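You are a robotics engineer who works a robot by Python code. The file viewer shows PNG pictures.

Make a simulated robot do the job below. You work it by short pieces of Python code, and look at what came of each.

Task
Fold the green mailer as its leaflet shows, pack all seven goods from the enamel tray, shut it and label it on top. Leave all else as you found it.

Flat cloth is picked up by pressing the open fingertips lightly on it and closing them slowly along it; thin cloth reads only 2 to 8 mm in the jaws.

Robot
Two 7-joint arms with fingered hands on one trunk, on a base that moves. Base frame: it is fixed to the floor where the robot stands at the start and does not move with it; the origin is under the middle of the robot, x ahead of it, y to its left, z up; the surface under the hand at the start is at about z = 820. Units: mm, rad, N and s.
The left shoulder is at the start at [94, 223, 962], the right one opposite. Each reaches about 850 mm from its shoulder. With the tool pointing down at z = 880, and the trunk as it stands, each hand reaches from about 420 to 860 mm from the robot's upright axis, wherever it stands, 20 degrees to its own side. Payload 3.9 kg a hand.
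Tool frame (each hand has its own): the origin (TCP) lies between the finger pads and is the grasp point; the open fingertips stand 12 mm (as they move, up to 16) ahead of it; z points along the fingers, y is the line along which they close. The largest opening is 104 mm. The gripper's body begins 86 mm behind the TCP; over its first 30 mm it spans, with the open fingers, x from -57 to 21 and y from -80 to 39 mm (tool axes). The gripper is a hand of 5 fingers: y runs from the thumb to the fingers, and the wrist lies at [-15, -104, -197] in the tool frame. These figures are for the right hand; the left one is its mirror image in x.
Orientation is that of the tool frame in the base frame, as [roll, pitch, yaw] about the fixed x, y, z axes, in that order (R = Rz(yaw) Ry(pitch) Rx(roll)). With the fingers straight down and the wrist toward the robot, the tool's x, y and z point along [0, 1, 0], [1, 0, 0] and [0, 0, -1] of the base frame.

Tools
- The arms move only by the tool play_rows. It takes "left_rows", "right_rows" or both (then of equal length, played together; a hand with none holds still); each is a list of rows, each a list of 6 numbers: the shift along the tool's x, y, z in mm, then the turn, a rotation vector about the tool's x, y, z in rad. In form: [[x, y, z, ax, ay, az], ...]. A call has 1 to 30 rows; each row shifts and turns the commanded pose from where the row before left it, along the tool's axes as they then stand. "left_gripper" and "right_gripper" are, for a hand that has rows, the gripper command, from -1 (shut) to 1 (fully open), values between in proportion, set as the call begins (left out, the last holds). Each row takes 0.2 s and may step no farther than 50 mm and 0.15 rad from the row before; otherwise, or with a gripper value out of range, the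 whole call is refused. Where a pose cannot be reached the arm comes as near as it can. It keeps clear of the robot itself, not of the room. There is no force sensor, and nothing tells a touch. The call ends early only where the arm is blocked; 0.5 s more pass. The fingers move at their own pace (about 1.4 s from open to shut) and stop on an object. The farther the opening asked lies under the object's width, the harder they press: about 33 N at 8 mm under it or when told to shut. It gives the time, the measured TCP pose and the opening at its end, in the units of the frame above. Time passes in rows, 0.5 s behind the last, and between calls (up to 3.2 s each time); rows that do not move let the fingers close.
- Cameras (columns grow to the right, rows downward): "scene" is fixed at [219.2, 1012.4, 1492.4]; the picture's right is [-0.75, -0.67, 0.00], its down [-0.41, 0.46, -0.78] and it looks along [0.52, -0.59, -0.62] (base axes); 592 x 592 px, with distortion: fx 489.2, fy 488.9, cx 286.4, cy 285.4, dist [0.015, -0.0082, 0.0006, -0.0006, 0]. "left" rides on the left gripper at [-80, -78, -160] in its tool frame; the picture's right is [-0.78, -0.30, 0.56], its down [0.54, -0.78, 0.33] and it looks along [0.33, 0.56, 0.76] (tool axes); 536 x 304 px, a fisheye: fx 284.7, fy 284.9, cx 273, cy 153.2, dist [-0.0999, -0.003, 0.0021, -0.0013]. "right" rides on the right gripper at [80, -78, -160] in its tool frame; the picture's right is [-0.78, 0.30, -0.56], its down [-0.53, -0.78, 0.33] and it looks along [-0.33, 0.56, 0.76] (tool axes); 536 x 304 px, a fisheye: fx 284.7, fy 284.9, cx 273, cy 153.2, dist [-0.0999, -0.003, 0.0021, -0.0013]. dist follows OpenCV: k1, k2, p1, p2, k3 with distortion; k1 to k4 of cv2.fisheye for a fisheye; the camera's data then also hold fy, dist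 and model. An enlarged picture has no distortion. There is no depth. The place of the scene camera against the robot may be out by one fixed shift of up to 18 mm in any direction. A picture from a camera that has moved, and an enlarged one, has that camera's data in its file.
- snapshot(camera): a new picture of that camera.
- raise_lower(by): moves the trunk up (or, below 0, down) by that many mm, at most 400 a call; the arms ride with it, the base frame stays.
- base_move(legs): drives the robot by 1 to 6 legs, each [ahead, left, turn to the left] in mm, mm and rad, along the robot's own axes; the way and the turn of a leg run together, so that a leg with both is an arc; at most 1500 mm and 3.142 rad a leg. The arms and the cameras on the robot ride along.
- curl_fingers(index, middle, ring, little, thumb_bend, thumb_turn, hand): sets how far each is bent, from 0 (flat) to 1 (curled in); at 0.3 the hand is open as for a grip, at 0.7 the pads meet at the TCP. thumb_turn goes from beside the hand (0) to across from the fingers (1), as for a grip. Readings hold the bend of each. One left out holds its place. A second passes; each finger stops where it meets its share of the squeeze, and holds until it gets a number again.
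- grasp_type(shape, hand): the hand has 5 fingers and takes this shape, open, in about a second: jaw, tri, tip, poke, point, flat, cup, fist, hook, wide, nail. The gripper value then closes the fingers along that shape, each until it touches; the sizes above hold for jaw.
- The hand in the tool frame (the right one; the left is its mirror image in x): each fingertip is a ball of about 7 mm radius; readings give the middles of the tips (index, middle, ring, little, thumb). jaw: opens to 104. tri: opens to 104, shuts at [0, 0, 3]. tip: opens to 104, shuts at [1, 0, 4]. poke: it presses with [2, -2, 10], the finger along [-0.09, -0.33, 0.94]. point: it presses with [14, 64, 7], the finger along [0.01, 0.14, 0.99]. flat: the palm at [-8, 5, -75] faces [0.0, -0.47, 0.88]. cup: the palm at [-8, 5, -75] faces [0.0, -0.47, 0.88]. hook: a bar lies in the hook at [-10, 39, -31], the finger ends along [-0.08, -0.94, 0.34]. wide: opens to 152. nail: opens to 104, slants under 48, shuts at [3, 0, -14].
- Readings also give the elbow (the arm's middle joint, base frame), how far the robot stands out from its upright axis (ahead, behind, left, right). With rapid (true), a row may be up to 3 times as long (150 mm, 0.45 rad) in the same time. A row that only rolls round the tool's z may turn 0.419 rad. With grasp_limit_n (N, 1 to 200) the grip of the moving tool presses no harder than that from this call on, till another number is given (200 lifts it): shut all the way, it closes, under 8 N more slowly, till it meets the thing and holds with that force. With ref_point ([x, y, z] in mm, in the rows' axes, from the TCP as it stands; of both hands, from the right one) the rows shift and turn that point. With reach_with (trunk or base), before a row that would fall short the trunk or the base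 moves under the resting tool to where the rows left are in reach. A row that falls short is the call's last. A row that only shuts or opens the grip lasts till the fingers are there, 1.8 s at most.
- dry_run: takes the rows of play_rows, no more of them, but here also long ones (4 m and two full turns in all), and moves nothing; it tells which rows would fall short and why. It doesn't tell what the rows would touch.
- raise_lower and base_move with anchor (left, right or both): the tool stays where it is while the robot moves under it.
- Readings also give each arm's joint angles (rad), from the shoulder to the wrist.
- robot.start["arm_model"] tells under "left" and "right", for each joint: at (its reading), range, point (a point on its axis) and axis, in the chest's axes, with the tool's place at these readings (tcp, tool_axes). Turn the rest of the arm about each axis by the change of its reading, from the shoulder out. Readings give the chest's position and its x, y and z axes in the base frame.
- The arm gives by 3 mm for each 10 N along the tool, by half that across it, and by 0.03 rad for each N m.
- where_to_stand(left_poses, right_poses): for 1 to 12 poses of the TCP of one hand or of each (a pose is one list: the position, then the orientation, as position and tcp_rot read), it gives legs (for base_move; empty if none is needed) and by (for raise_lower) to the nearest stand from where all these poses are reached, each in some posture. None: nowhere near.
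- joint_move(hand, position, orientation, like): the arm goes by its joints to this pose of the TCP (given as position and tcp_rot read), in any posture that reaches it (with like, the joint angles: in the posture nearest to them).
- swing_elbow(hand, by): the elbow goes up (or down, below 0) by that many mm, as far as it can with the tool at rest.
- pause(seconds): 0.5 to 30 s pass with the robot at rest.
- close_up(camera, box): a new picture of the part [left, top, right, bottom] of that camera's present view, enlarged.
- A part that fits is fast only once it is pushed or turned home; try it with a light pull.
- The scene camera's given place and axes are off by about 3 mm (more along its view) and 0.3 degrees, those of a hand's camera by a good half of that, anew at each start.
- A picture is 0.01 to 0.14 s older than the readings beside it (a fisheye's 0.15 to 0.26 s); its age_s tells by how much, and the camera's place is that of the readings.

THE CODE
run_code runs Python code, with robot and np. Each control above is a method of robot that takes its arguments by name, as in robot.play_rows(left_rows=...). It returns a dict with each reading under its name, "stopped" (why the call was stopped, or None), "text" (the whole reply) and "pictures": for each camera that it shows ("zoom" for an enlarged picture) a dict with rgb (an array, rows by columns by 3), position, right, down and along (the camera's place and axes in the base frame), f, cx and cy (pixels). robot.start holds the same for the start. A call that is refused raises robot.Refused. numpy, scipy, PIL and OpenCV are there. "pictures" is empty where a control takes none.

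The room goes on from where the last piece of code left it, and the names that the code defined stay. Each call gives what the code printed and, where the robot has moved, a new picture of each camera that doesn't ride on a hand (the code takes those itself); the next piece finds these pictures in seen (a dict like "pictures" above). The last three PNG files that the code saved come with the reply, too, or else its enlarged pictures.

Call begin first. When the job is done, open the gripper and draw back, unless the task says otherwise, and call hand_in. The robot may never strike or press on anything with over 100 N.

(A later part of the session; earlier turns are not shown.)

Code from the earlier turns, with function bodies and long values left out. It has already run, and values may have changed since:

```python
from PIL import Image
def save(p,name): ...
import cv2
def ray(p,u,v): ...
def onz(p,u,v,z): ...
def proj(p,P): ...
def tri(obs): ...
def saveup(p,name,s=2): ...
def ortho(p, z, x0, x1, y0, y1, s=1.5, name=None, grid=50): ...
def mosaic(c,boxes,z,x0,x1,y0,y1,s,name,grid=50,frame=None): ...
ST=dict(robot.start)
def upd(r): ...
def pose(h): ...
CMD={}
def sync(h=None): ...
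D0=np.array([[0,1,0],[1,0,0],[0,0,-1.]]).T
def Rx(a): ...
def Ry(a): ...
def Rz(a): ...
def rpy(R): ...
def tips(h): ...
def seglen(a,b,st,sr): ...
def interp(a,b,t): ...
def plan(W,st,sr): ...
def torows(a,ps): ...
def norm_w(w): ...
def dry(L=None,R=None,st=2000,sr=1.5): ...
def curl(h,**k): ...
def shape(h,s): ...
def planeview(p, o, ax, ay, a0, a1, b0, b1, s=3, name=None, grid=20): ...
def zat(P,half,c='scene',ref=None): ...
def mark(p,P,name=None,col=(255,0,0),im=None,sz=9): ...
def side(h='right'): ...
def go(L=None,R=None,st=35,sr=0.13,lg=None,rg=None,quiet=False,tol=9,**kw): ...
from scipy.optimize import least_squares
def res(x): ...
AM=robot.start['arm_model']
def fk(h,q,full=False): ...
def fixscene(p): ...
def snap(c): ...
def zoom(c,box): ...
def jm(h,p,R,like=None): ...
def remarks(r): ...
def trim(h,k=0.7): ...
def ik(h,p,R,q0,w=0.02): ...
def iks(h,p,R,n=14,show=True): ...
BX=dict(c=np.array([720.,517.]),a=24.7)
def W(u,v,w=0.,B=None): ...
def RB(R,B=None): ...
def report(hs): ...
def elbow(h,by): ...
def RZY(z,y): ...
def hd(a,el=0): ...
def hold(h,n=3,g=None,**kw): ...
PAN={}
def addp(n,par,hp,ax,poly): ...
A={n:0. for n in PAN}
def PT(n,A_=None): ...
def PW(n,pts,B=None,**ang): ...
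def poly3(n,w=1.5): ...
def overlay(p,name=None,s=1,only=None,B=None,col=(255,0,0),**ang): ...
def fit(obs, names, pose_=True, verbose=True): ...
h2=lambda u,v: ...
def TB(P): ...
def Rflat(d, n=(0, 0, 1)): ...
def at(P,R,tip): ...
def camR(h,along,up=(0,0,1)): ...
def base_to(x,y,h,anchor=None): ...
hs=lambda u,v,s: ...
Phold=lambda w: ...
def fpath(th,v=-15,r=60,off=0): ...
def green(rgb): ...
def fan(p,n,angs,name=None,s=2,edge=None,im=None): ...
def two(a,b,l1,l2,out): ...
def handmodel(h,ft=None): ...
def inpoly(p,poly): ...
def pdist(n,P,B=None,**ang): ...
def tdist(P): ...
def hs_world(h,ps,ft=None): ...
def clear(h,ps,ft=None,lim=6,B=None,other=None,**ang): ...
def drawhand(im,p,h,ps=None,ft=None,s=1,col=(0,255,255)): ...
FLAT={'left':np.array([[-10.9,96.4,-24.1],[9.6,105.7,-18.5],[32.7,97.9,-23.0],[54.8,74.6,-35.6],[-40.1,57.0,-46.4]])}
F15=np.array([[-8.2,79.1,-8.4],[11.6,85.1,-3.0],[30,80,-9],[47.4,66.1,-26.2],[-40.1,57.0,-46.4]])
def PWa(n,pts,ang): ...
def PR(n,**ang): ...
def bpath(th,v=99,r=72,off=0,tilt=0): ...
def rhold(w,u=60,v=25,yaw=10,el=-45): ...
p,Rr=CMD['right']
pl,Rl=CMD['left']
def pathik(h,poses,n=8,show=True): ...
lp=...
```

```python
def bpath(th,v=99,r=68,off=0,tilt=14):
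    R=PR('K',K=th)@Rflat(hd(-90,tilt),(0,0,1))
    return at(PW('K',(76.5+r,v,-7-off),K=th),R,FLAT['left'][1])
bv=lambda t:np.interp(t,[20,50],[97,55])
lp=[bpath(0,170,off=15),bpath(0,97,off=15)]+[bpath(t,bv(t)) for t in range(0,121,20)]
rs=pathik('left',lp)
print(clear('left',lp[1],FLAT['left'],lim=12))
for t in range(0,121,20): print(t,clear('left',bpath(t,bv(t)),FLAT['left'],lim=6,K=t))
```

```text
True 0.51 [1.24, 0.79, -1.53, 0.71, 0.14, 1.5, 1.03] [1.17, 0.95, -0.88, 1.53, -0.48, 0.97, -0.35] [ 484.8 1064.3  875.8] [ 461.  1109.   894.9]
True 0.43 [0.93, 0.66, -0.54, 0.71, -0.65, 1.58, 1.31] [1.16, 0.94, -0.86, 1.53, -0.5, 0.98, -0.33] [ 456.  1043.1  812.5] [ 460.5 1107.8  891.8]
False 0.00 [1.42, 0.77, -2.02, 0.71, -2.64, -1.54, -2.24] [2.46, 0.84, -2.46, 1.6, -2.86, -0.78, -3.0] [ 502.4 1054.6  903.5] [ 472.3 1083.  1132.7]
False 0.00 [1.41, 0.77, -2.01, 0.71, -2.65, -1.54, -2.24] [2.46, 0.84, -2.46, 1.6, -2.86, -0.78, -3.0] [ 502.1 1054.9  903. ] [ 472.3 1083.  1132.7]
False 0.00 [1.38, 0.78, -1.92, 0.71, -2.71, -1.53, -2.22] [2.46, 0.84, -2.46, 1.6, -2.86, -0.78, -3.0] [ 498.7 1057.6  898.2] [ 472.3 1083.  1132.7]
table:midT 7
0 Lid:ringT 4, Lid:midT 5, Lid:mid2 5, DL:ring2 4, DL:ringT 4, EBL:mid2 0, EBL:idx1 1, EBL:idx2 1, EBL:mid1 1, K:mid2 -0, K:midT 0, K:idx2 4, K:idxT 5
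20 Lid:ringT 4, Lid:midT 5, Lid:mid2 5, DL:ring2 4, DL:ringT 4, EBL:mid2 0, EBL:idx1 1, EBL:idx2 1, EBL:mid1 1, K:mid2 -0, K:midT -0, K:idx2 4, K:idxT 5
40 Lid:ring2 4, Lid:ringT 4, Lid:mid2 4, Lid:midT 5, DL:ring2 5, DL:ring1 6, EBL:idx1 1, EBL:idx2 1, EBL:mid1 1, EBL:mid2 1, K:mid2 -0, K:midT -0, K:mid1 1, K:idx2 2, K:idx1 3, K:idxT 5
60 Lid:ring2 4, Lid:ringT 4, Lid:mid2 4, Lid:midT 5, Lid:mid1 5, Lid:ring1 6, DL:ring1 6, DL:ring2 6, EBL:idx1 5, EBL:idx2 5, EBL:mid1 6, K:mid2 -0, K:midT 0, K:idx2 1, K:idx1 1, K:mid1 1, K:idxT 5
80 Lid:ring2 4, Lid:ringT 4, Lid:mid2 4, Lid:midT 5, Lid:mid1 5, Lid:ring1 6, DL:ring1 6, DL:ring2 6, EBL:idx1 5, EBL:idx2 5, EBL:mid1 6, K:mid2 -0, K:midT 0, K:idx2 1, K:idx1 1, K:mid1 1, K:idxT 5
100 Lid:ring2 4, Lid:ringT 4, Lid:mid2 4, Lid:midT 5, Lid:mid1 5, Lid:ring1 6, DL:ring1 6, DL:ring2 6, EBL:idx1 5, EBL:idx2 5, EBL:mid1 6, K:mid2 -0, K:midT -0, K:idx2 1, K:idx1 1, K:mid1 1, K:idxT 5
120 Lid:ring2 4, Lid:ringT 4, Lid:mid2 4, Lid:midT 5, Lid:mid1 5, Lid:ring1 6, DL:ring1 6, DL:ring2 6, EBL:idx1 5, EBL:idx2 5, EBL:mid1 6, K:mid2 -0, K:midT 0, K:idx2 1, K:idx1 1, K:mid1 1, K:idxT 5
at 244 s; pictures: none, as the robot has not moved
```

```python
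shape('right','flat')
go(R=rhold(150,u=20,el=-48)); 
up=lambda ps,d:(ps[0]+np.array(d,float),ps[1])
l1=bpath(0,210,off=20)
wayL=[((600,900,960),Rz(-40)@Ry(-50)@D0),up(l1,[0,0,110]),l1,bpath(0,97,off=14)]
dry(L=wayL+[bpath(t,bv(t)) for t in range(0,121,20)])
for t in np.linspace(0,1,5): print(clear('left',interp(wayL[1],wayL[2],t),lim=15))
```

```text
right at [492.4 636.5 961.3] err [ 0.8  2.3 -0.8] rot 0.005 w 0.2 elb [ 389.  320. 1082.] q [2.03, 0.3, -1.22, 2.05, 1.42, -1.72, 1.33]
every row is in reach
left fingertips at the last pose, as now bent (base frame): [[644.0, 677.0, 869.0], [628.0, 668.0, 885.0], [621.0, 677.0, 906.0], [621.0, 700.0, 930.0], [677.0, 716.0, 854.0]]
at 248 s; pictures: scene
```

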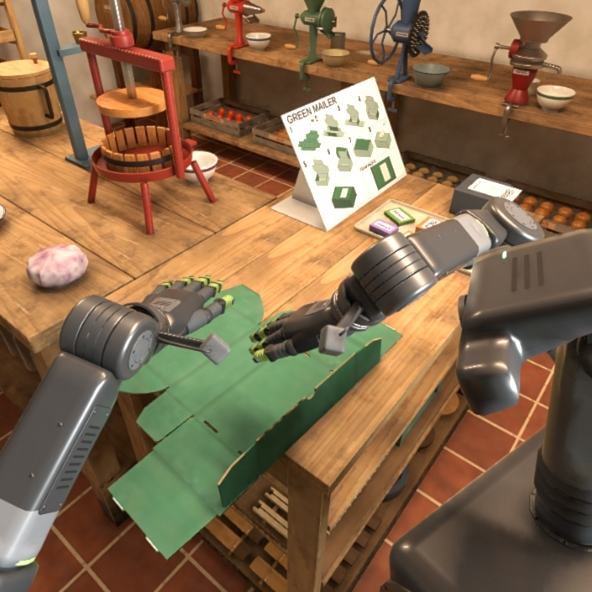

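```python
go(L=wayL[:3]); trim('left')
go(R=rhold(25,u=54,el=-50)); trim('right')
go(L=wayL[3],st=15); trim('left')
print(ST['right_fingertips'])
z1=zoom('scene',[100,250,400,550]); im=overlay(z1,s=2); drawhand(im,z1,'right',s=2); Image.fromarray(im).save('a.png')
R=snap('right'); overlay(R,'b.png',s=2)
```

```text
left at [723.6 862.8 696.1] err [0.6 0.4 1.3] rot 0.003 w 0.1 elb [ 476. 1068.  858.] q [1.14, 0.79, -1.24, 0.59, -0.09, 1.62, 1.11]
right at [527.7 633.8 842.1] err [2.3 1.  1.2] rot 0.003 w 0.2 elb [ 395.  311. 1014.] q [1.82, 0.33, -1.43, 2.04, 1.16, -1.56, 1.3]
left at [718.1 748.8 699.3] err [-0.3 -0.7 -1.5] rot 0.005 w 0.1 elb [ 477. 1058.  848.] q [1.13, 0.74, -1.23, 0.89, -0.11, 1.28, 1.12]
[[11.4, 92.1, -19.2], [-10.6, 105.6, -19.2], [-32.8, 98.3, -23.5], [-53.5, 72.9, -32.5], [39.4, 56.7, -46.8]]
at 257 s; pictures: scene, a.png, b.png
```

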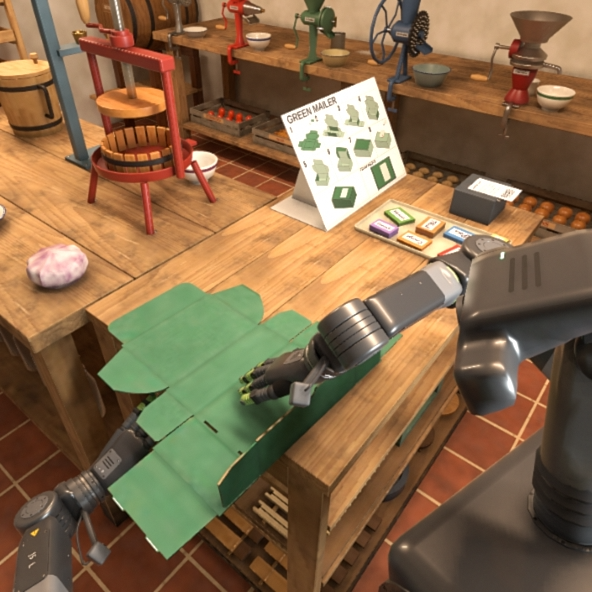

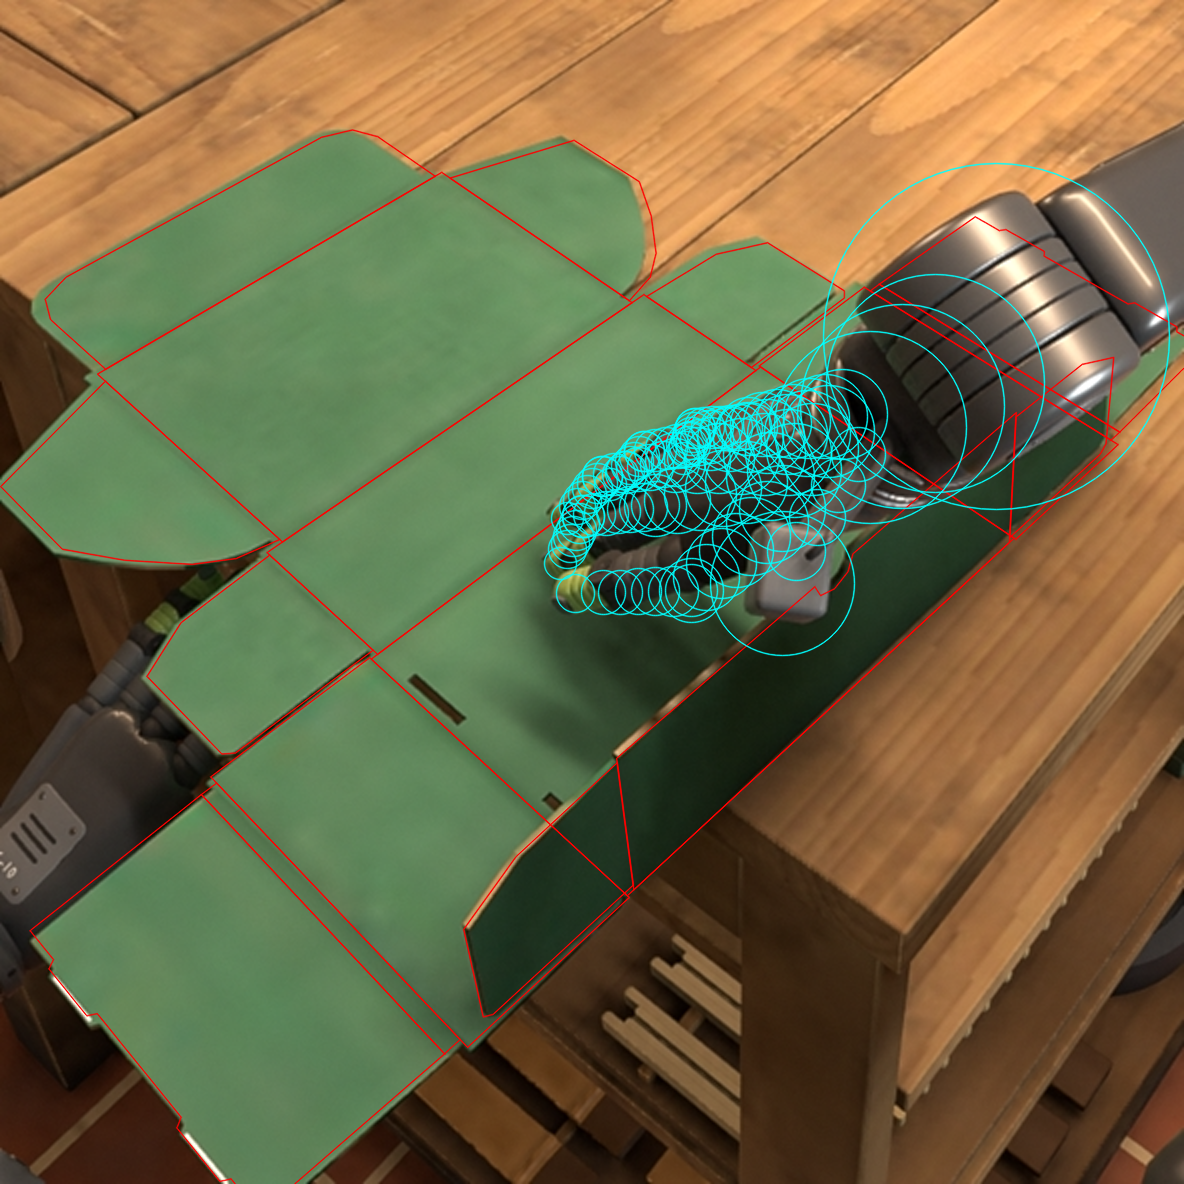

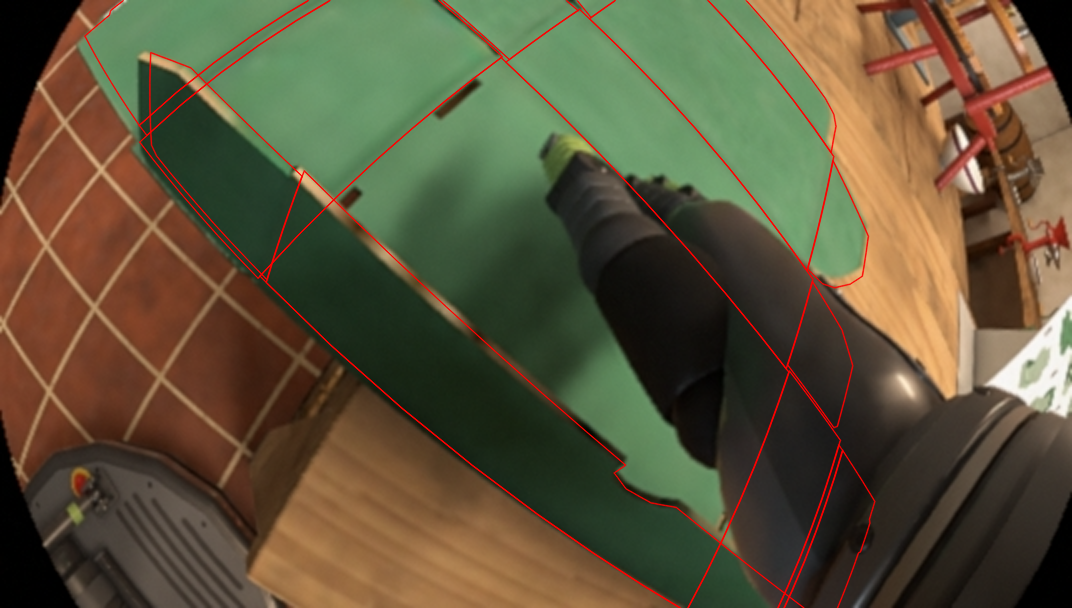

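```python
fit([(z1,'base',(40.5,111.3,3),hs(437,699,2)),(z1,'base',(272,-175.5,3),hs(562,137,2)),(z1,'base',(71,278.5,3),hs(31,937,2)),(z1,'base',(303,106.5,3),hs(85,378,2)),(z1,'base',(136,187,3),hs(142,677,2)),(z1,'F',(-154.5,114.7,1.5),hs(615,754,2))],['F'])
go(R=rhold(12,u=58,el=-50),st=8)
go(R=rhold(4,u=58,el=-50),st=4); print(tips('right')[:3],ST['right_fingertips'][:3])
L=snap('left'); overlay(L,'b.png',s=2)
go(L=[bpath(t,97) for t in range(0,21,5)],st=8); report(['right']);print(tips('right')[:3],tips('left')[:3])
z1=zoom('scene',[100,250,400,550]); overlay(z1,'a.png',s=1.6,K=20)
```

```text
{'c': array([579.9, 614.8]), 'a': np.float64(-1.32858685764145)} {'F': 95.2} res [ 0.1 -0.1 -0.6  0.5 -0.5 -0.5  0.7 -0.4  0.2  1.   0.2 -0.2]
right at [530.6 631.3 827.2] err [-0.4 -0.5 -0.7] rot 0.005 w 0.2 elb [ 397.  311. 1008.] q [1.81, 0.33, -1.46, 2.04, 1.13, -1.52, 1.28]
right at [530.2 631.7 820. ] err [-0.8 -0.1  0.1] rot 0.008 w 0.2 elb [ 396.  311. 1002.] q [1.8, 0.34, -1.47, 2.04, 1.1, -1.52, 1.29]
[[621.7 656.4 828.9]
 [640.6 638.4 828.4]
 [634.4 614.  830.8]] [[11.0, 92.2, -20.9], [-9.6, 108.2, -22.4], [-32.8, 98.3, -23.5]]
left at [750.3 751.5 739.7] err [-0.6  0.3 -1.5] rot 0.004 w 0.1 elb [ 484. 1058.  863.] q [1.18, 0.75, -1.15, 0.9, -0.18, 1.28, 0.89]
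right at [531.9 630.  823.1] err [ 0.9 -1.8  3.2] rot 0.024 w 0.2 elb [ 393.  305. 1006.] q [1.8, 0.34, -1.47, 2.05, 1.09, -1.52, 1.29]
[[623.2 654.6 833.6]
 [639.8 635.8 830.2]
 [635.9 612.2 835.6]] [[707.3 719.1 823.9]
 [725.6 710.5 833.9]
 [748.  717.5 841.6]]
at 262 s; pictures: scene, b.png, a.png
```

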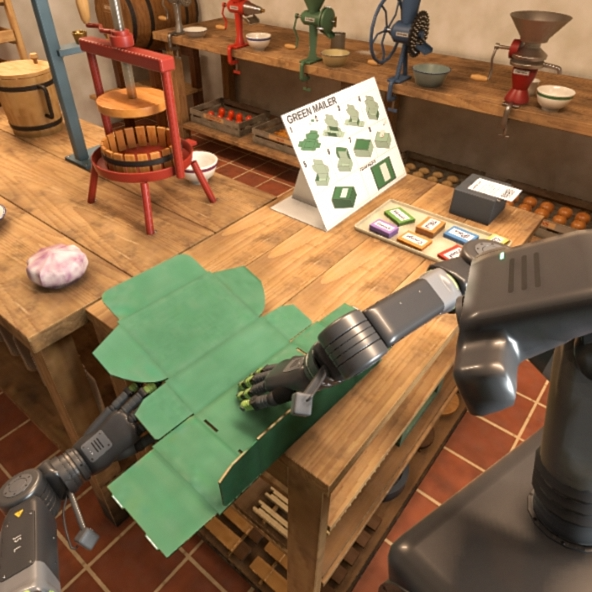

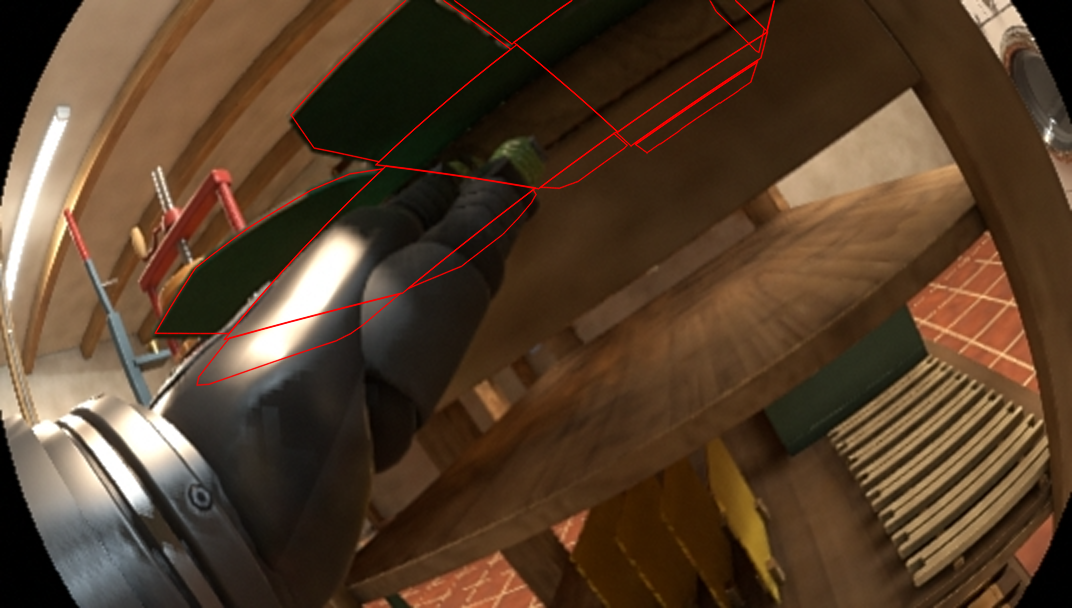

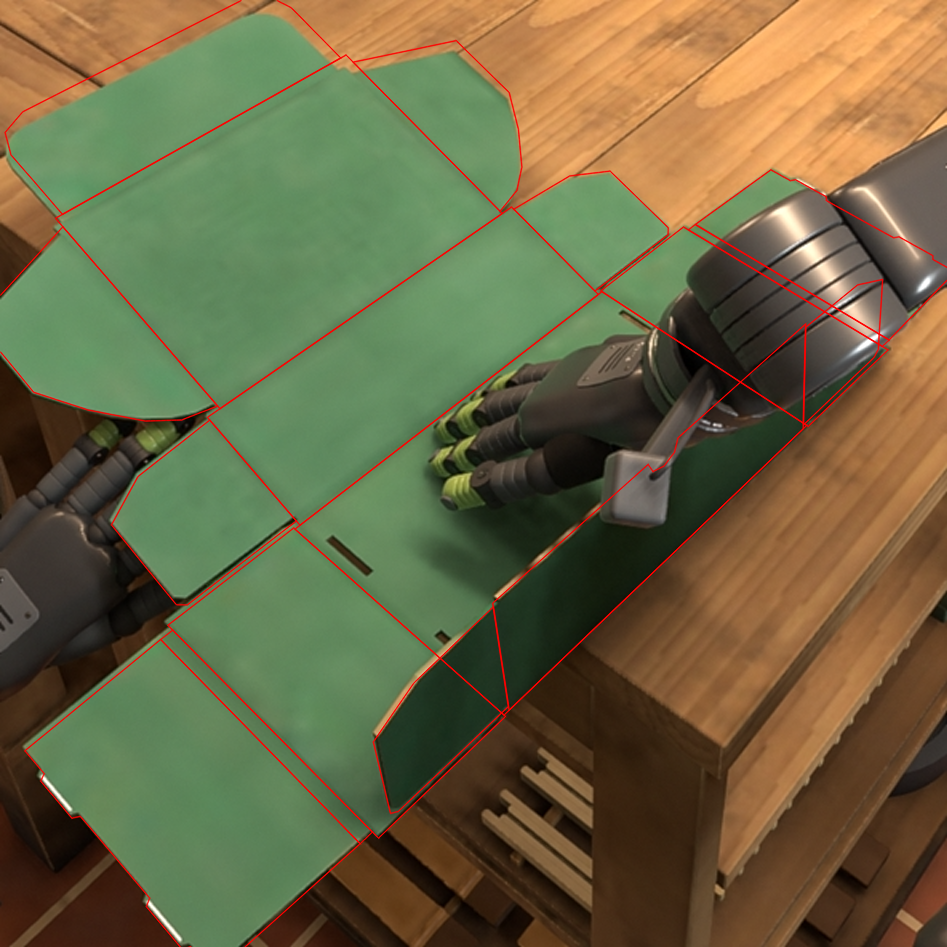

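```python
go(R=rhold(1,u=58,el=-50),st=4)
bv=lambda t:np.interp(t,[25,55],[97,50])
print([clear('left',bpath(t,bv(t)),lim=3,K=t).count('table') for t in range(20,81,10)])
go(L=[bpath(t,bv(t)) for t in range(25,81,5)],st=8); report(['right']);print(tips('right')[:3],tips('left')[:3])
z1=zoom('scene',[100,200,400,500]); overlay(z1,'a.png',s=1.6,K=80)
R=snap('right'); overlay(R,'b.png',s=2,K=80)
```

```text
right at [531.9 632.7 819. ] err [0.9 0.9 2.1] rot 0.018 w 96.1 elb [ 394.  309. 1004.] q [1.79, 0.34, -1.48, 2.05, 1.09, -1.51, 1.29]
[0, 0, 0, 0, 0, 0, 0]
left at [775.4 703.6 863.6] err [ 1.7 -0.1  3.1] rot 0.009 w 0.1 elb [ 489. 1068.  889.] q [1.25, 0.8, -1.0, 1.2, -0.39, 1.09, 0.17]
right at [531.5 631.3 820.2] err [ 0.5 -0.5  3.3] rot 0.018 w 0.0 elb [ 394.  309. 1004.] q [1.79, 0.34, -1.48, 2.05, 1.09, -1.51, 1.29]
[[627.  657.9 833.9]
 [639.  638.5 827.4]
 [635.6 613.7 832.1]] [[680.8 671.8 868.9]
 [672.7 667.3 892.2]
 [691.8 669.1 910.6]]
at 268 s; pictures: scene, a.png, b.png
```

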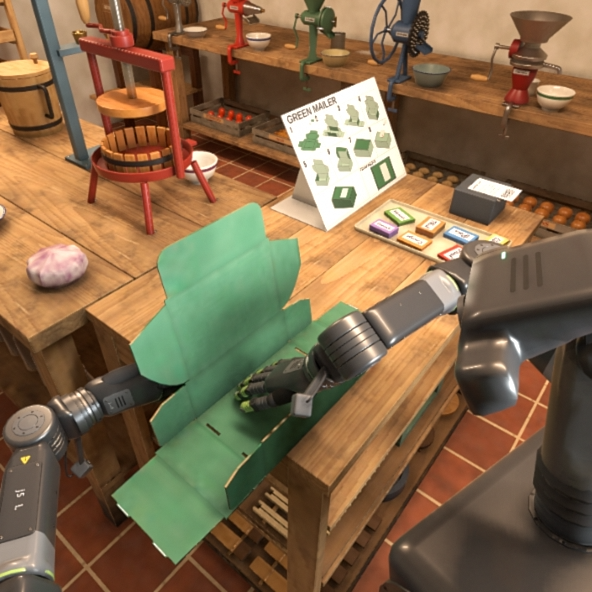

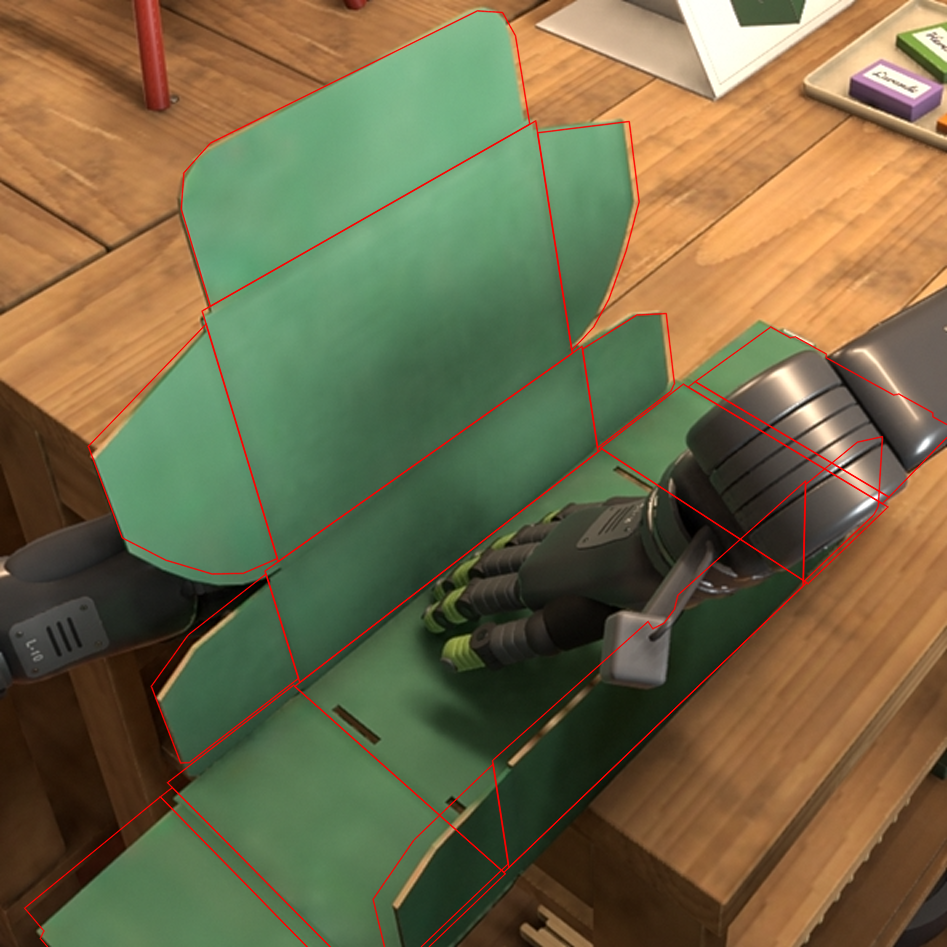

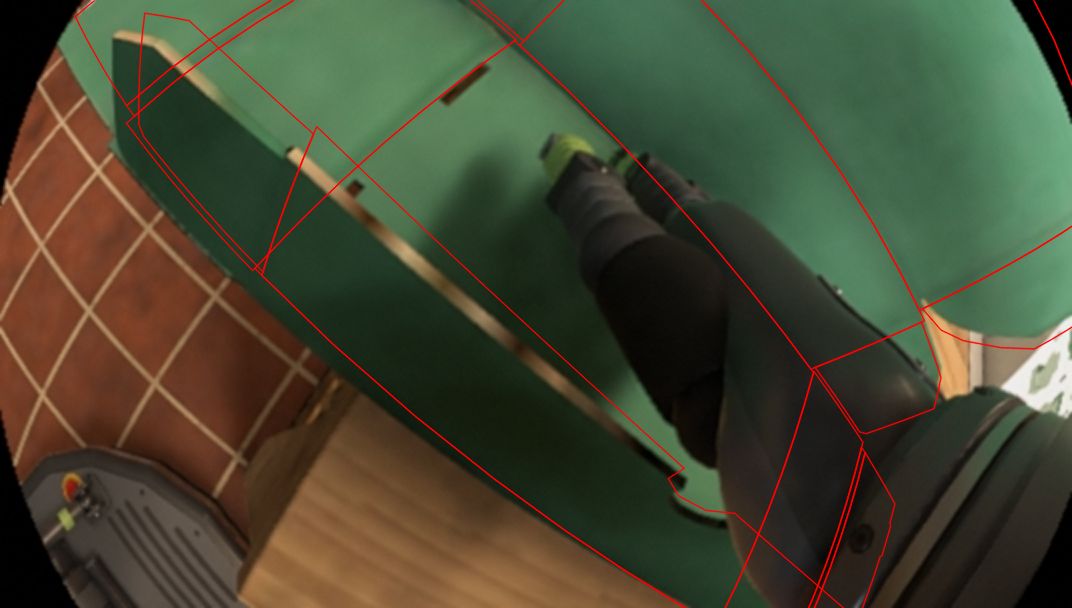

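```python
A['K']=78
fit([(z1,'base',(40.5,111.3,3),hs(357,724,1.6)),(z1,'base',(71,278.5,3),hs(40,931,1.6)),(z1,'base',(71,-278.5,3),hs(762,320,1.6)),(z1,'F',(-154.5,114.7,1.5),hs(512,764,1.6)),(z1,'K',(136,187,1.5),hs(159,699,1.6)),(z1,'K',(136,-187,1.5),hs(665,315,1.6))],['F','K'])
go(L=[bpath(t,50) for t in range(82,115,4)],st=8); report(['right']);print(tips('right')[:3],tips('left')[:3])
upd(robot.pause(seconds=10))
z1=zoom('scene',[100,200,400,500]); overlay(z1,'a.png',s=1.6,K=114)
R=snap('right'); overlay(R,'b.png',s=2,K=114)
```

```text
{'c': array([575.9, 613.7]), 'a': np.float64(0.6750323522024622)} {'F': 95.1, 'K': 81.1} res [ 1.4  0.7 -1.1 -2.   0.2  1.3 -0.4  0.6  1.8  1.4 -1.8 -1.1]
left at [725.  709.5 921.5] err [0.  0.8 3.3] rot 0.008 w 0.1 elb [ 455. 1118.  893.] q [1.16, 0.97, -0.88, 1.58, -0.48, 0.89, -0.24]
right at [531.5 631.6 820.7] err [ 0.5 -0.2  3.8] rot 0.020 w 0.0 elb [ 394.  309. 1004.] q [1.79, 0.34, -1.48, 2.05, 1.09, -1.51, 1.29]
[[626.9 658.4 834.6]
 [639.7 637.2 827.2]
 [635.6 614.2 832.8]] [[644.5 674.5 873.6]
 [628.9 665.8 891.3]
 [629.7 672.  913.7]]
at 282 s; pictures: scene, a.png, b.png
```

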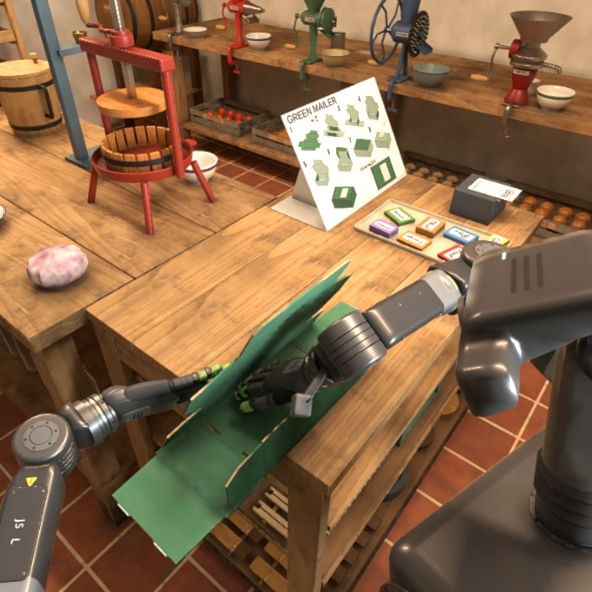

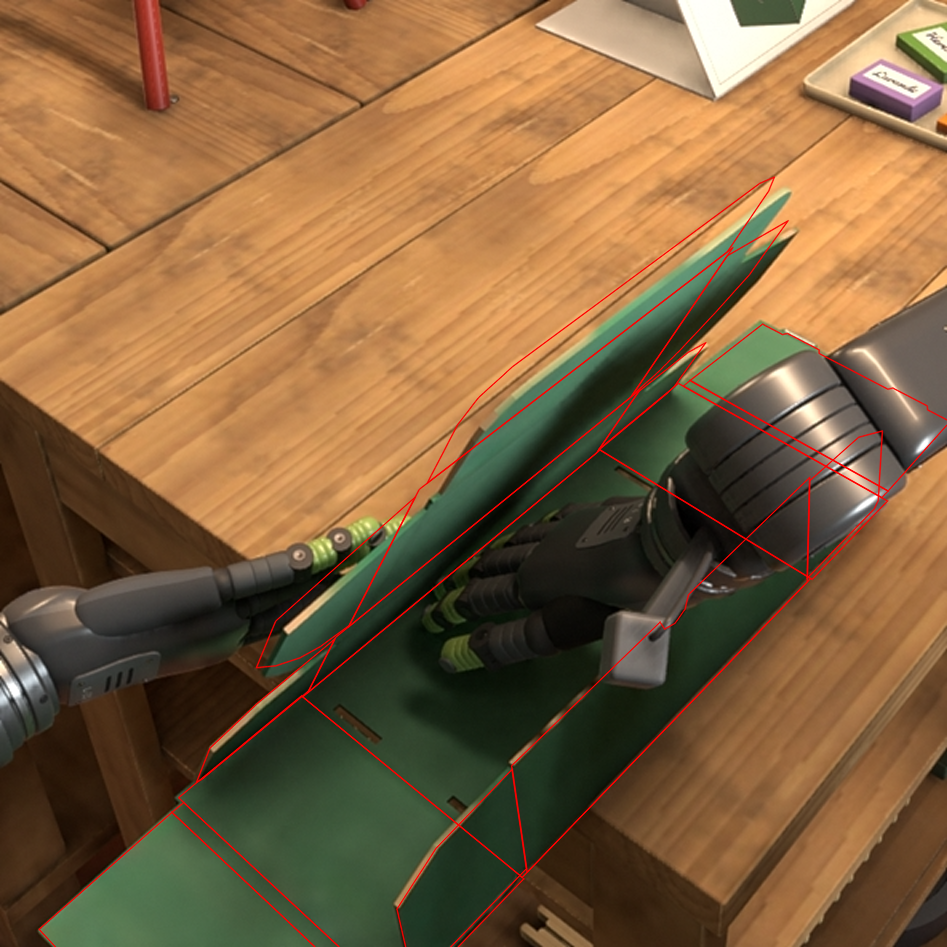

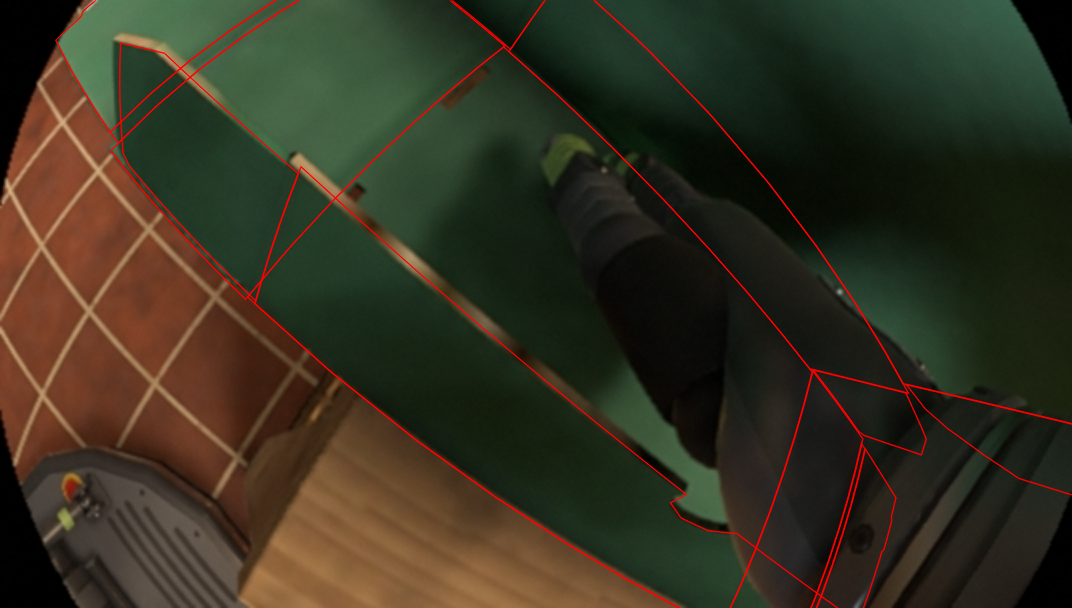

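```python
go(L=[bpath(t,50) for t in range(108,69,-6)],st=10); report(['right'])
z1=zoom('scene',[100,200,400,500]); overlay(z1,'a.png',s=1.6,K=90)
```

```text
left at [771.2 708.7 845.7] err [ 0.4 -0.6  1.6] rot 0.007 w 0.1 elb [ 485. 1075.  884.] q [1.23, 0.82, -1.03, 1.22, -0.34, 1.06, 0.26]
right at [532.  631.4 820.5] err [ 1.  -0.4  3.6] rot 0.018 w 0.0 elb [ 394.  309. 1004.] q [1.79, 0.34, -1.48, 2.05, 1.09, -1.51, 1.29]
at 286 s; pictures: scene, a.png
```

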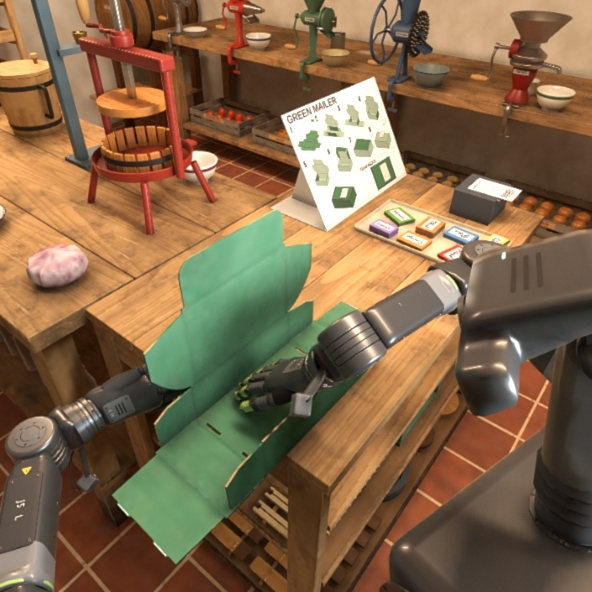

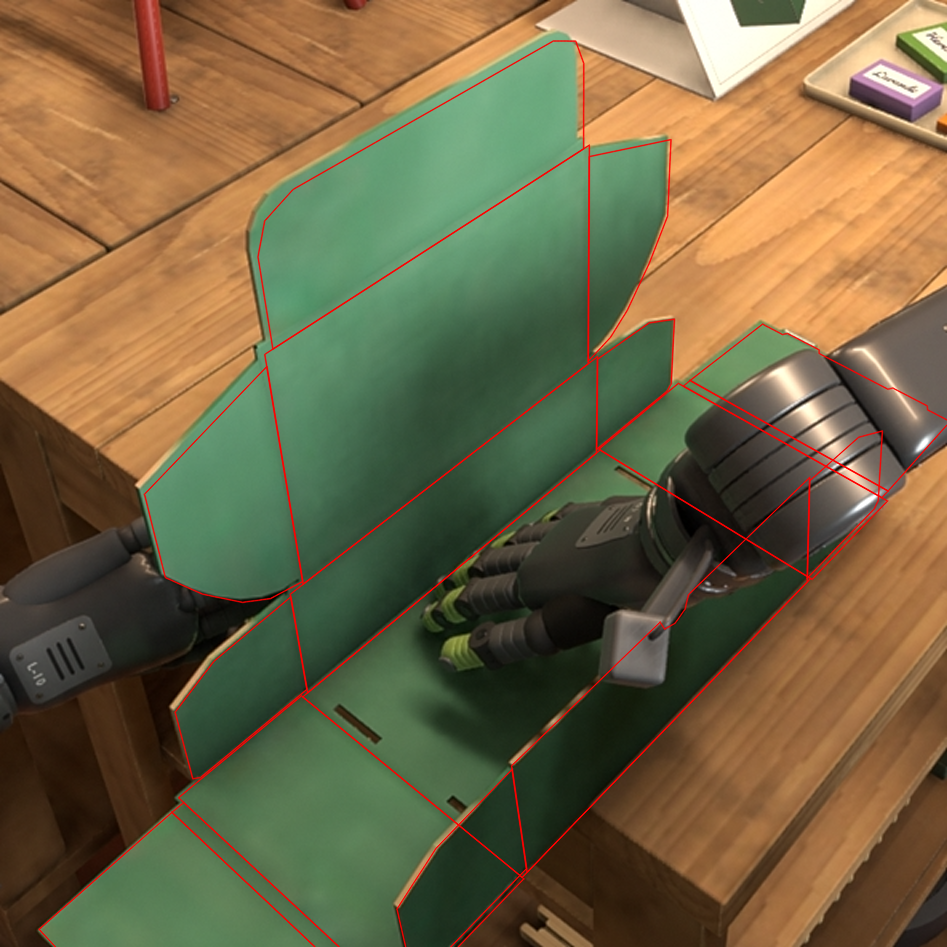

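```python
A['K']=88.5
go(L=[bpath(70,200),up(bpath(70,215),[-60,0,60])],R=[rhold(25,u=50,el=-50),rhold(130,u=0,el=-50)])
def RO(yaw,el,roll=0): return Rz(yaw)@Ry(-(90+el))@D0@Rz(roll)
shape('left','point'); shape('right','jaw'); hold('right',4,0.35)
PNT={'left':np.array(ST['left_fingertips'])}; PNT['right']=PNT['left']*[-1,1,1]; print(PNT['left'],ST['right_fingertips'])
def jhold(h,w,u=-8,v=-15,yaw=80,roll=8):
    s=1 if h=='right' else -1
    return (W(u,s*v,w),RB(Ry(-roll)@Rz(s*yaw)@D0))
print(clear('right',jhold('right',10),lim=20))
def ept(n,th,r=55,w=38,off=0):
    s=1 if n[-1]=='L' else -1; f=1 if n[1]=='B' else -1
    return PW(n,(f*(75+w),s*(114.7+r),-7-off),**{n:th})
def epath(n,th,yaw,el,roll=0,**k):
    h='left' if n[-1]=='L' else 'right'; s=1 if h=='left' else -1
    return at(ept(n,th,**k),RB(RO(s*yaw,el,s*roll)),PNT[h][0])
for el in(-50,-60):
  print(el)
  for th,yaw in [(0,-100),(20,-95),(45,-90),(70,-85),(90,-80),(114,-75)]:
    print(th,clear('left',epath('EBL',th,yaw,el),lim=10,EBL=th,other=(jhold('right',10),None)))
```

```text
left at [708.7 873.3 899.3] err [-0.8 -0.9 -0.6] rot 0.005 w 0.1 elb [ 400. 1181.  946.] q [1.12, 1.27, -0.95, 1.43, -0.13, 1.25, 0.27]
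right at [469.1 629.9 946.5] err [0.7 1.7 0.6] rot 0.006 w 0.0 elb [ 384.  308. 1079.] q [2.01, 0.35, -1.23, 2.13, 1.46, -1.7, 1.32]
[[-14.6  63.5   0.3]
 [  8.9  -6.7 -58.3]
 [ 25.2  -8.7 -62.8]
 [ 36.8  -9.8 -66.8]
 [-17.8  30.5 -26.7]] [[5.9, 42.5, 4.3], [-11.0, 42.6, 4.1], [-26.6, 42.6, 0.2], [-43.1, 45.1, -13.0], [0.0, -42.7, 2.7]]
base:thT -4, base:idxT -4, base:midT -2, base:ringT 4, base:idx2 7, base:th2 8, base:mid2 10, base:ring2 16, base:litT 20, table:thT -1, table:idxT -1, table:midT 1, table:ringT 7, table:idx2 10, table:th2 11, table:mid2 13, table:ring2 19
-50
0 EBL:idxT -0, EBL:idx2 1
20 EBL:idxT -0, EBL:idx2 3, IL:th1 9
45 EBL:idxT -0, EBL:idx2 6, IL:th1 10
70 EBL:idxT -0, EBL:idx2 7
90 EBL:idxT -0, EBL:idx2 8
114 EBL:idxT -0, EBL:idx2 8
-60
0 EBL:idxT -0, EBL:idx2 1, EBL:idx1 8
20 EBL:idxT -0, EBL:idx2 2
45 EBL:idxT -0, EBL:idx2 4
70 EBL:idxT -0, EBL:idx2 6
90 EBL:idxT -0, EBL:idx2 6
114 EBL:idxT -0, EBL:idx2 6
at 292 s; pictures: scene
```

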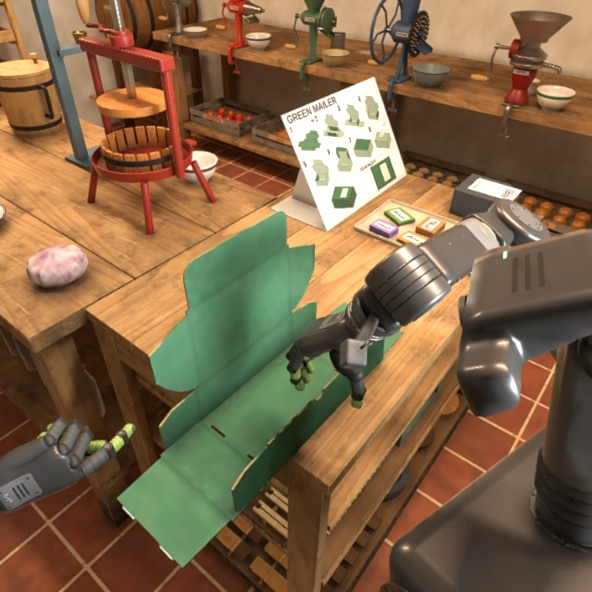

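```python
from scipy import ndimage as ndi
def masks(rgb):
    r=cv2.GaussianBlur(rgb,(0,0),0.8).astype(float); R_,G_,B_=r[...,0],r[...,1],r[...,2]
    g=(G_>R_*1.10+2)&(G_>B_*1.08)&(B_>0.62*R_)
    mx=r.max(2);mn=r.min(2)
    rob=(~g)&(((mx-mn)<0.33*mx)|((G_>R_*0.95)&(B_<0.62*R_)))
    rob=ndi.binary_opening(rob,iterations=3); g=ndi.binary_opening(g,iterations=1)
    return g,ndi.binary_dilation(rob,iterations=6)
def autofit(pics,names=(),pose_=True,it=4,skip=()):
    names=list(names); data=[]
    for p in pics:
        g,rob=masks(p['rgb']); sd=ndi.distance_transform_edt(~g)-ndi.distance_transform_edt(g); data.append((p,sd,rob))
    for k in range(it):
        sel=[]
        for p,sd,rob in data:
            H,Wd=sd.shape; m=np.zeros((H,Wd),np.uint8); E={}
            for n in PAN:
                q=poly3(n,2.0); E[n]=np.vstack([np.linspace(a,b,max(2,int(np.linalg.norm(a-b)/6)),endpoint=False) for a,b in zip(q,np.roll(q,-1,0))])
                uv=proj(p,PW(n,E[n]))
                if np.abs(uv).max()<1e4: cv2.fillPoly(m,[np.round(uv*8).astype(np.int32)],1,8,3)
            m=cv2.morphologyEx(m,cv2.MORPH_CLOSE,np.ones((7,7),np.uint8)); din=ndi.distance_transform_edt(m)
            for n in PAN:
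                if n in skip: continue
                uv=np.round(proj(p,PW(n,E[n]))).astype(int); ok=(uv[:,0]>3)&(uv[:,0]<Wd-4)&(uv[:,1]>3)&(uv[:,1]<H-4)
                idx=np.where(ok)[0]; idx=idx[(din[uv[idx,1],uv[idx,0]]<2.1)&~rob[uv[idx,1],uv[idx,0]]]
                if len(idx): sel.append((p,sd,n,E[n][idx]))
        def unpack(x): return dict(c=BX['c']+x[:2],a=BX['a']+x[2]),{n:A[n]+x[3+i] for i,n in enumerate(names)}
        def f(x):
            B,an=unpack(x);o=[]
            for p,sd,n,pts in sel:
                P=PW(n,pts,B,**an);uv=proj(p,P)
                o.append(ndi.map_coordinates(sd,[uv[:,1],uv[:,0]],order=1,mode='nearest')*np.linalg.norm(P-p['position'],axis=1)/p['f'])
            return np.r_[np.concatenate(o),x[:3]*(0.05 if pose_ else 100),x[3:]*0.05]
        s=least_squares(f,np.zeros(3+len(names)),loss='cauchy',f_scale=[6,3,1.5,1.5][min(k,3)],diff_step=None,x_scale=1.0,jac=lambda x:np.stack([(f(x+0.3*e)-f(x-0.3*e))/0.6 for e in np.eye(len(x))],1),max_nfev=15)
        B,an=unpack(s.x);BX.update(B);A.update(an)
    print('fit c',BX['c'],'a %.1f'%BX['a'],{n:round(float(A[n]),1) for n in names},'med res %.1f'%np.median(np.abs(s.fun)),len(s.fun))
go(R=[jhold('right',130),jhold('right',30)]); trim('right')
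go(R=jhold('right',8),st=6)
z1=zoom('scene',[80,190,460,570]); autofit([z1],['K','F','Lid']); overlay(z1,'a.png',s=1.8)
```

```text
right at [567.9 597.3 849.5] err [-0.1 -1.3 -0.5] rot 0.009 w 68.3 elb [358. 267. 946.] q [1.57, 0.49, -1.14, 1.79, 1.6, -1.26, -0.47]
right at [566.2 601.7 835.3] err [-1.8  3.1  7.3] rot 0.010 w 69.7 elb [358. 269. 939.] q [1.55, 0.49, -1.16, 1.8, 1.57, -1.24, -0.48]
fit c [570.7 610.6] a 1.4 {'K': 90.1, 'F': 128.9, 'Lid': -1.7} med res 0.9 320
at 296 s; pictures: scene, a.png
```

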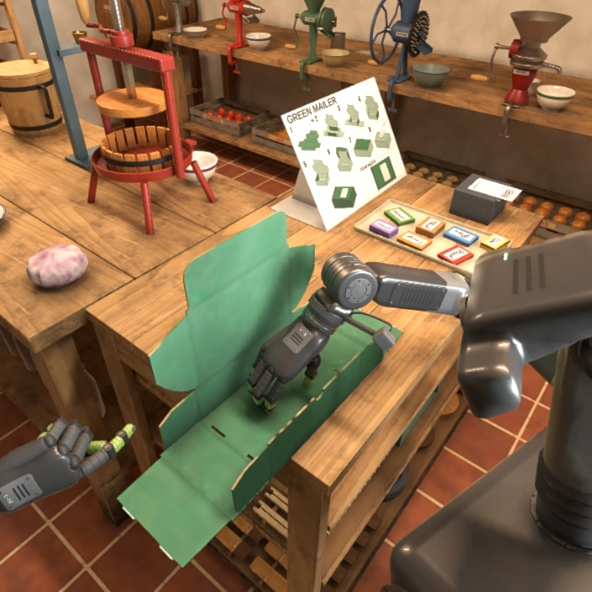

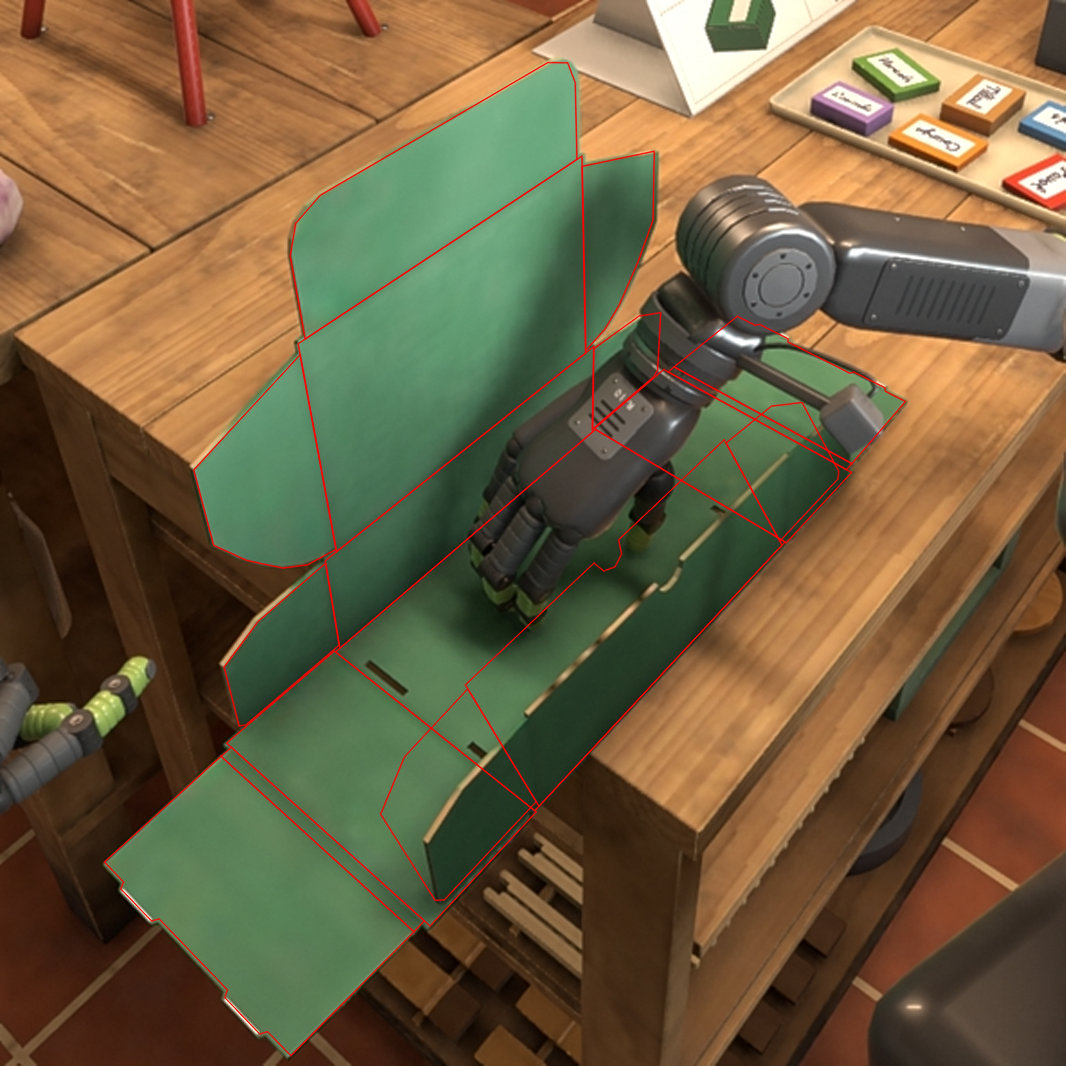

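```python
A['F']=95
fit([(z1,'F',(-154.5,114.7,1.5),hs(528,713,1.8)),(z1,'F',(-154.5,-114.7,1.5),hs(786,457,1.8)),(z1,'F',(-136,187,1.5),hs(427,839,1.8))],['F'],pose_=False)
def fin(th,off=0,r=66,v=85): return at(PW('F',(-76.5-r,v,10+off),F=th),RB(RO(-80,-82)),PNT['left'][0])
oth=(pose('right'),None)
for th in(95,80,62): print(th,clear('left',fin(th),lim=10,F=th,other=oth))
wayL=[up(CMD['left'],[-80,0,90]),up(fin(95,12),[0,60,90]),up(fin(95,12),[0,0,50]),fin(95,12)]
for i in range(3):
    for t in(0,.33,.66): print(i,t,clear('left',interp(wayL[i],wayL[i+1],t),lim=15,other=oth))
dry(L=wayL+[fin(80),fin(62)])
```

```text
{'c': array([570.7, 610.6]), 'a': np.float64(1.3829938238673054)} {'F': 93.9} res [ 0.  -0.1  0.4 -2.5  0.3  1.2]
95 F:idx2 -2, F:idxT 0, F:thT 3, EFL:thT 5, EFL:th2 9
80 F:idxT -0, F:idx2 1, F:thT 5, EFL:thT 7
62 F:idxT -0, F:idx2 4, F:thT 9, EFL:thT 10
0 0 
0 0.33 
0 0.66 
1 0 
1 0.33 
1 0.66 
2 0 
2 0.33 
2 0.66 F:idxT 13
every row is in reach
left fingertips at the last pose, as now bent (base frame): [[468.0, 694.0, 885.0], [477.0, 775.0, 932.0], [491.0, 780.0, 937.0], [502.0, 784.0, 941.0], [458.0, 728.0, 907.0]]
at 296 s; pictures: scene
```

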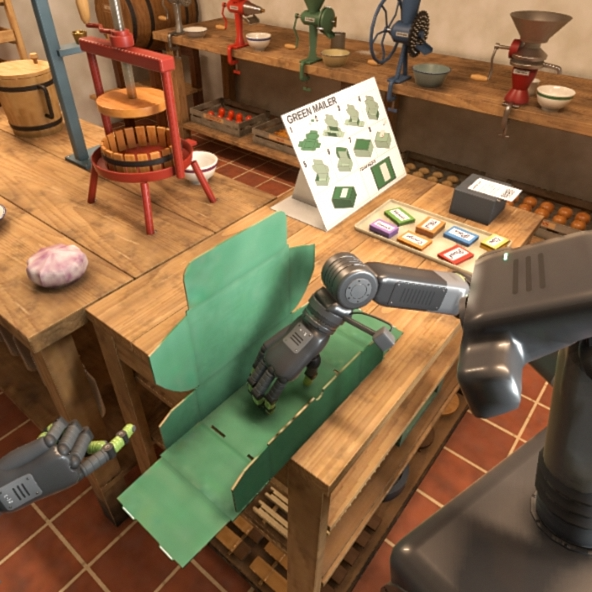

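```python
def fin(th,off=0,r=65,v=75): return at(PW('F',(-76.5-r,v,10+off),F=th),RB(RO(-90,-82)),PNT['left'][0])
print(clear('left',fin(94,12),lim=10,other=oth))
wayL=[up(CMD['left'],[-80,0,90]),up(fin(94,12),[0,60,90]),up(fin(94,12),[0,0,50])]
go(L=wayL); trim('left')
go(L=[fin(94,12)]+[fin(t) for t in range(94,63,-5)],st=12)
upd(robot.pause(seconds=5))
za=zoom('scene',[170,330,400,560])
go(L=[fin(75),fin(85),fin(94,10)],st=10)
z1=zoom('scene',[170,330,400,560])
EF2=((-154.5,-114,1.5),(-154.5,114,1.5))
Image.fromarray(np.hstack([fan(za,'F',range(60,101,10),edge=EF2,s=1),fan(z1,'F',range(60,101,10),edge=EF2,s=1)])).save('a.png')
```

```text
F:thT 9
left at [528.5 749.5 925.1] err [-2.   1.9 -1.3] rot 0.007 w 95.9 elb [ 465. 1135.  960.] q [1.47, 1.06, -0.79, 2.18, -1.27, 1.29, 2.96]
left at [486.4 746.  876. ] err [ 1.8 -0.5  0.9] rot 0.007 w 0.0 elb [ 436. 1163.  970.] q [1.48, 1.19, -0.98, 2.37, -1.35, 1.07, 3.01]
left at [529.9 746.5 877.9] err [ 1.4 -1.1  1.4] rot 0.004 w 96.0 elb [ 445. 1147.  965.] q [1.48, 1.14, -0.98, 2.21, -1.32, 1.12, 2.89]
at 311 s; pictures: scene, a.png
```

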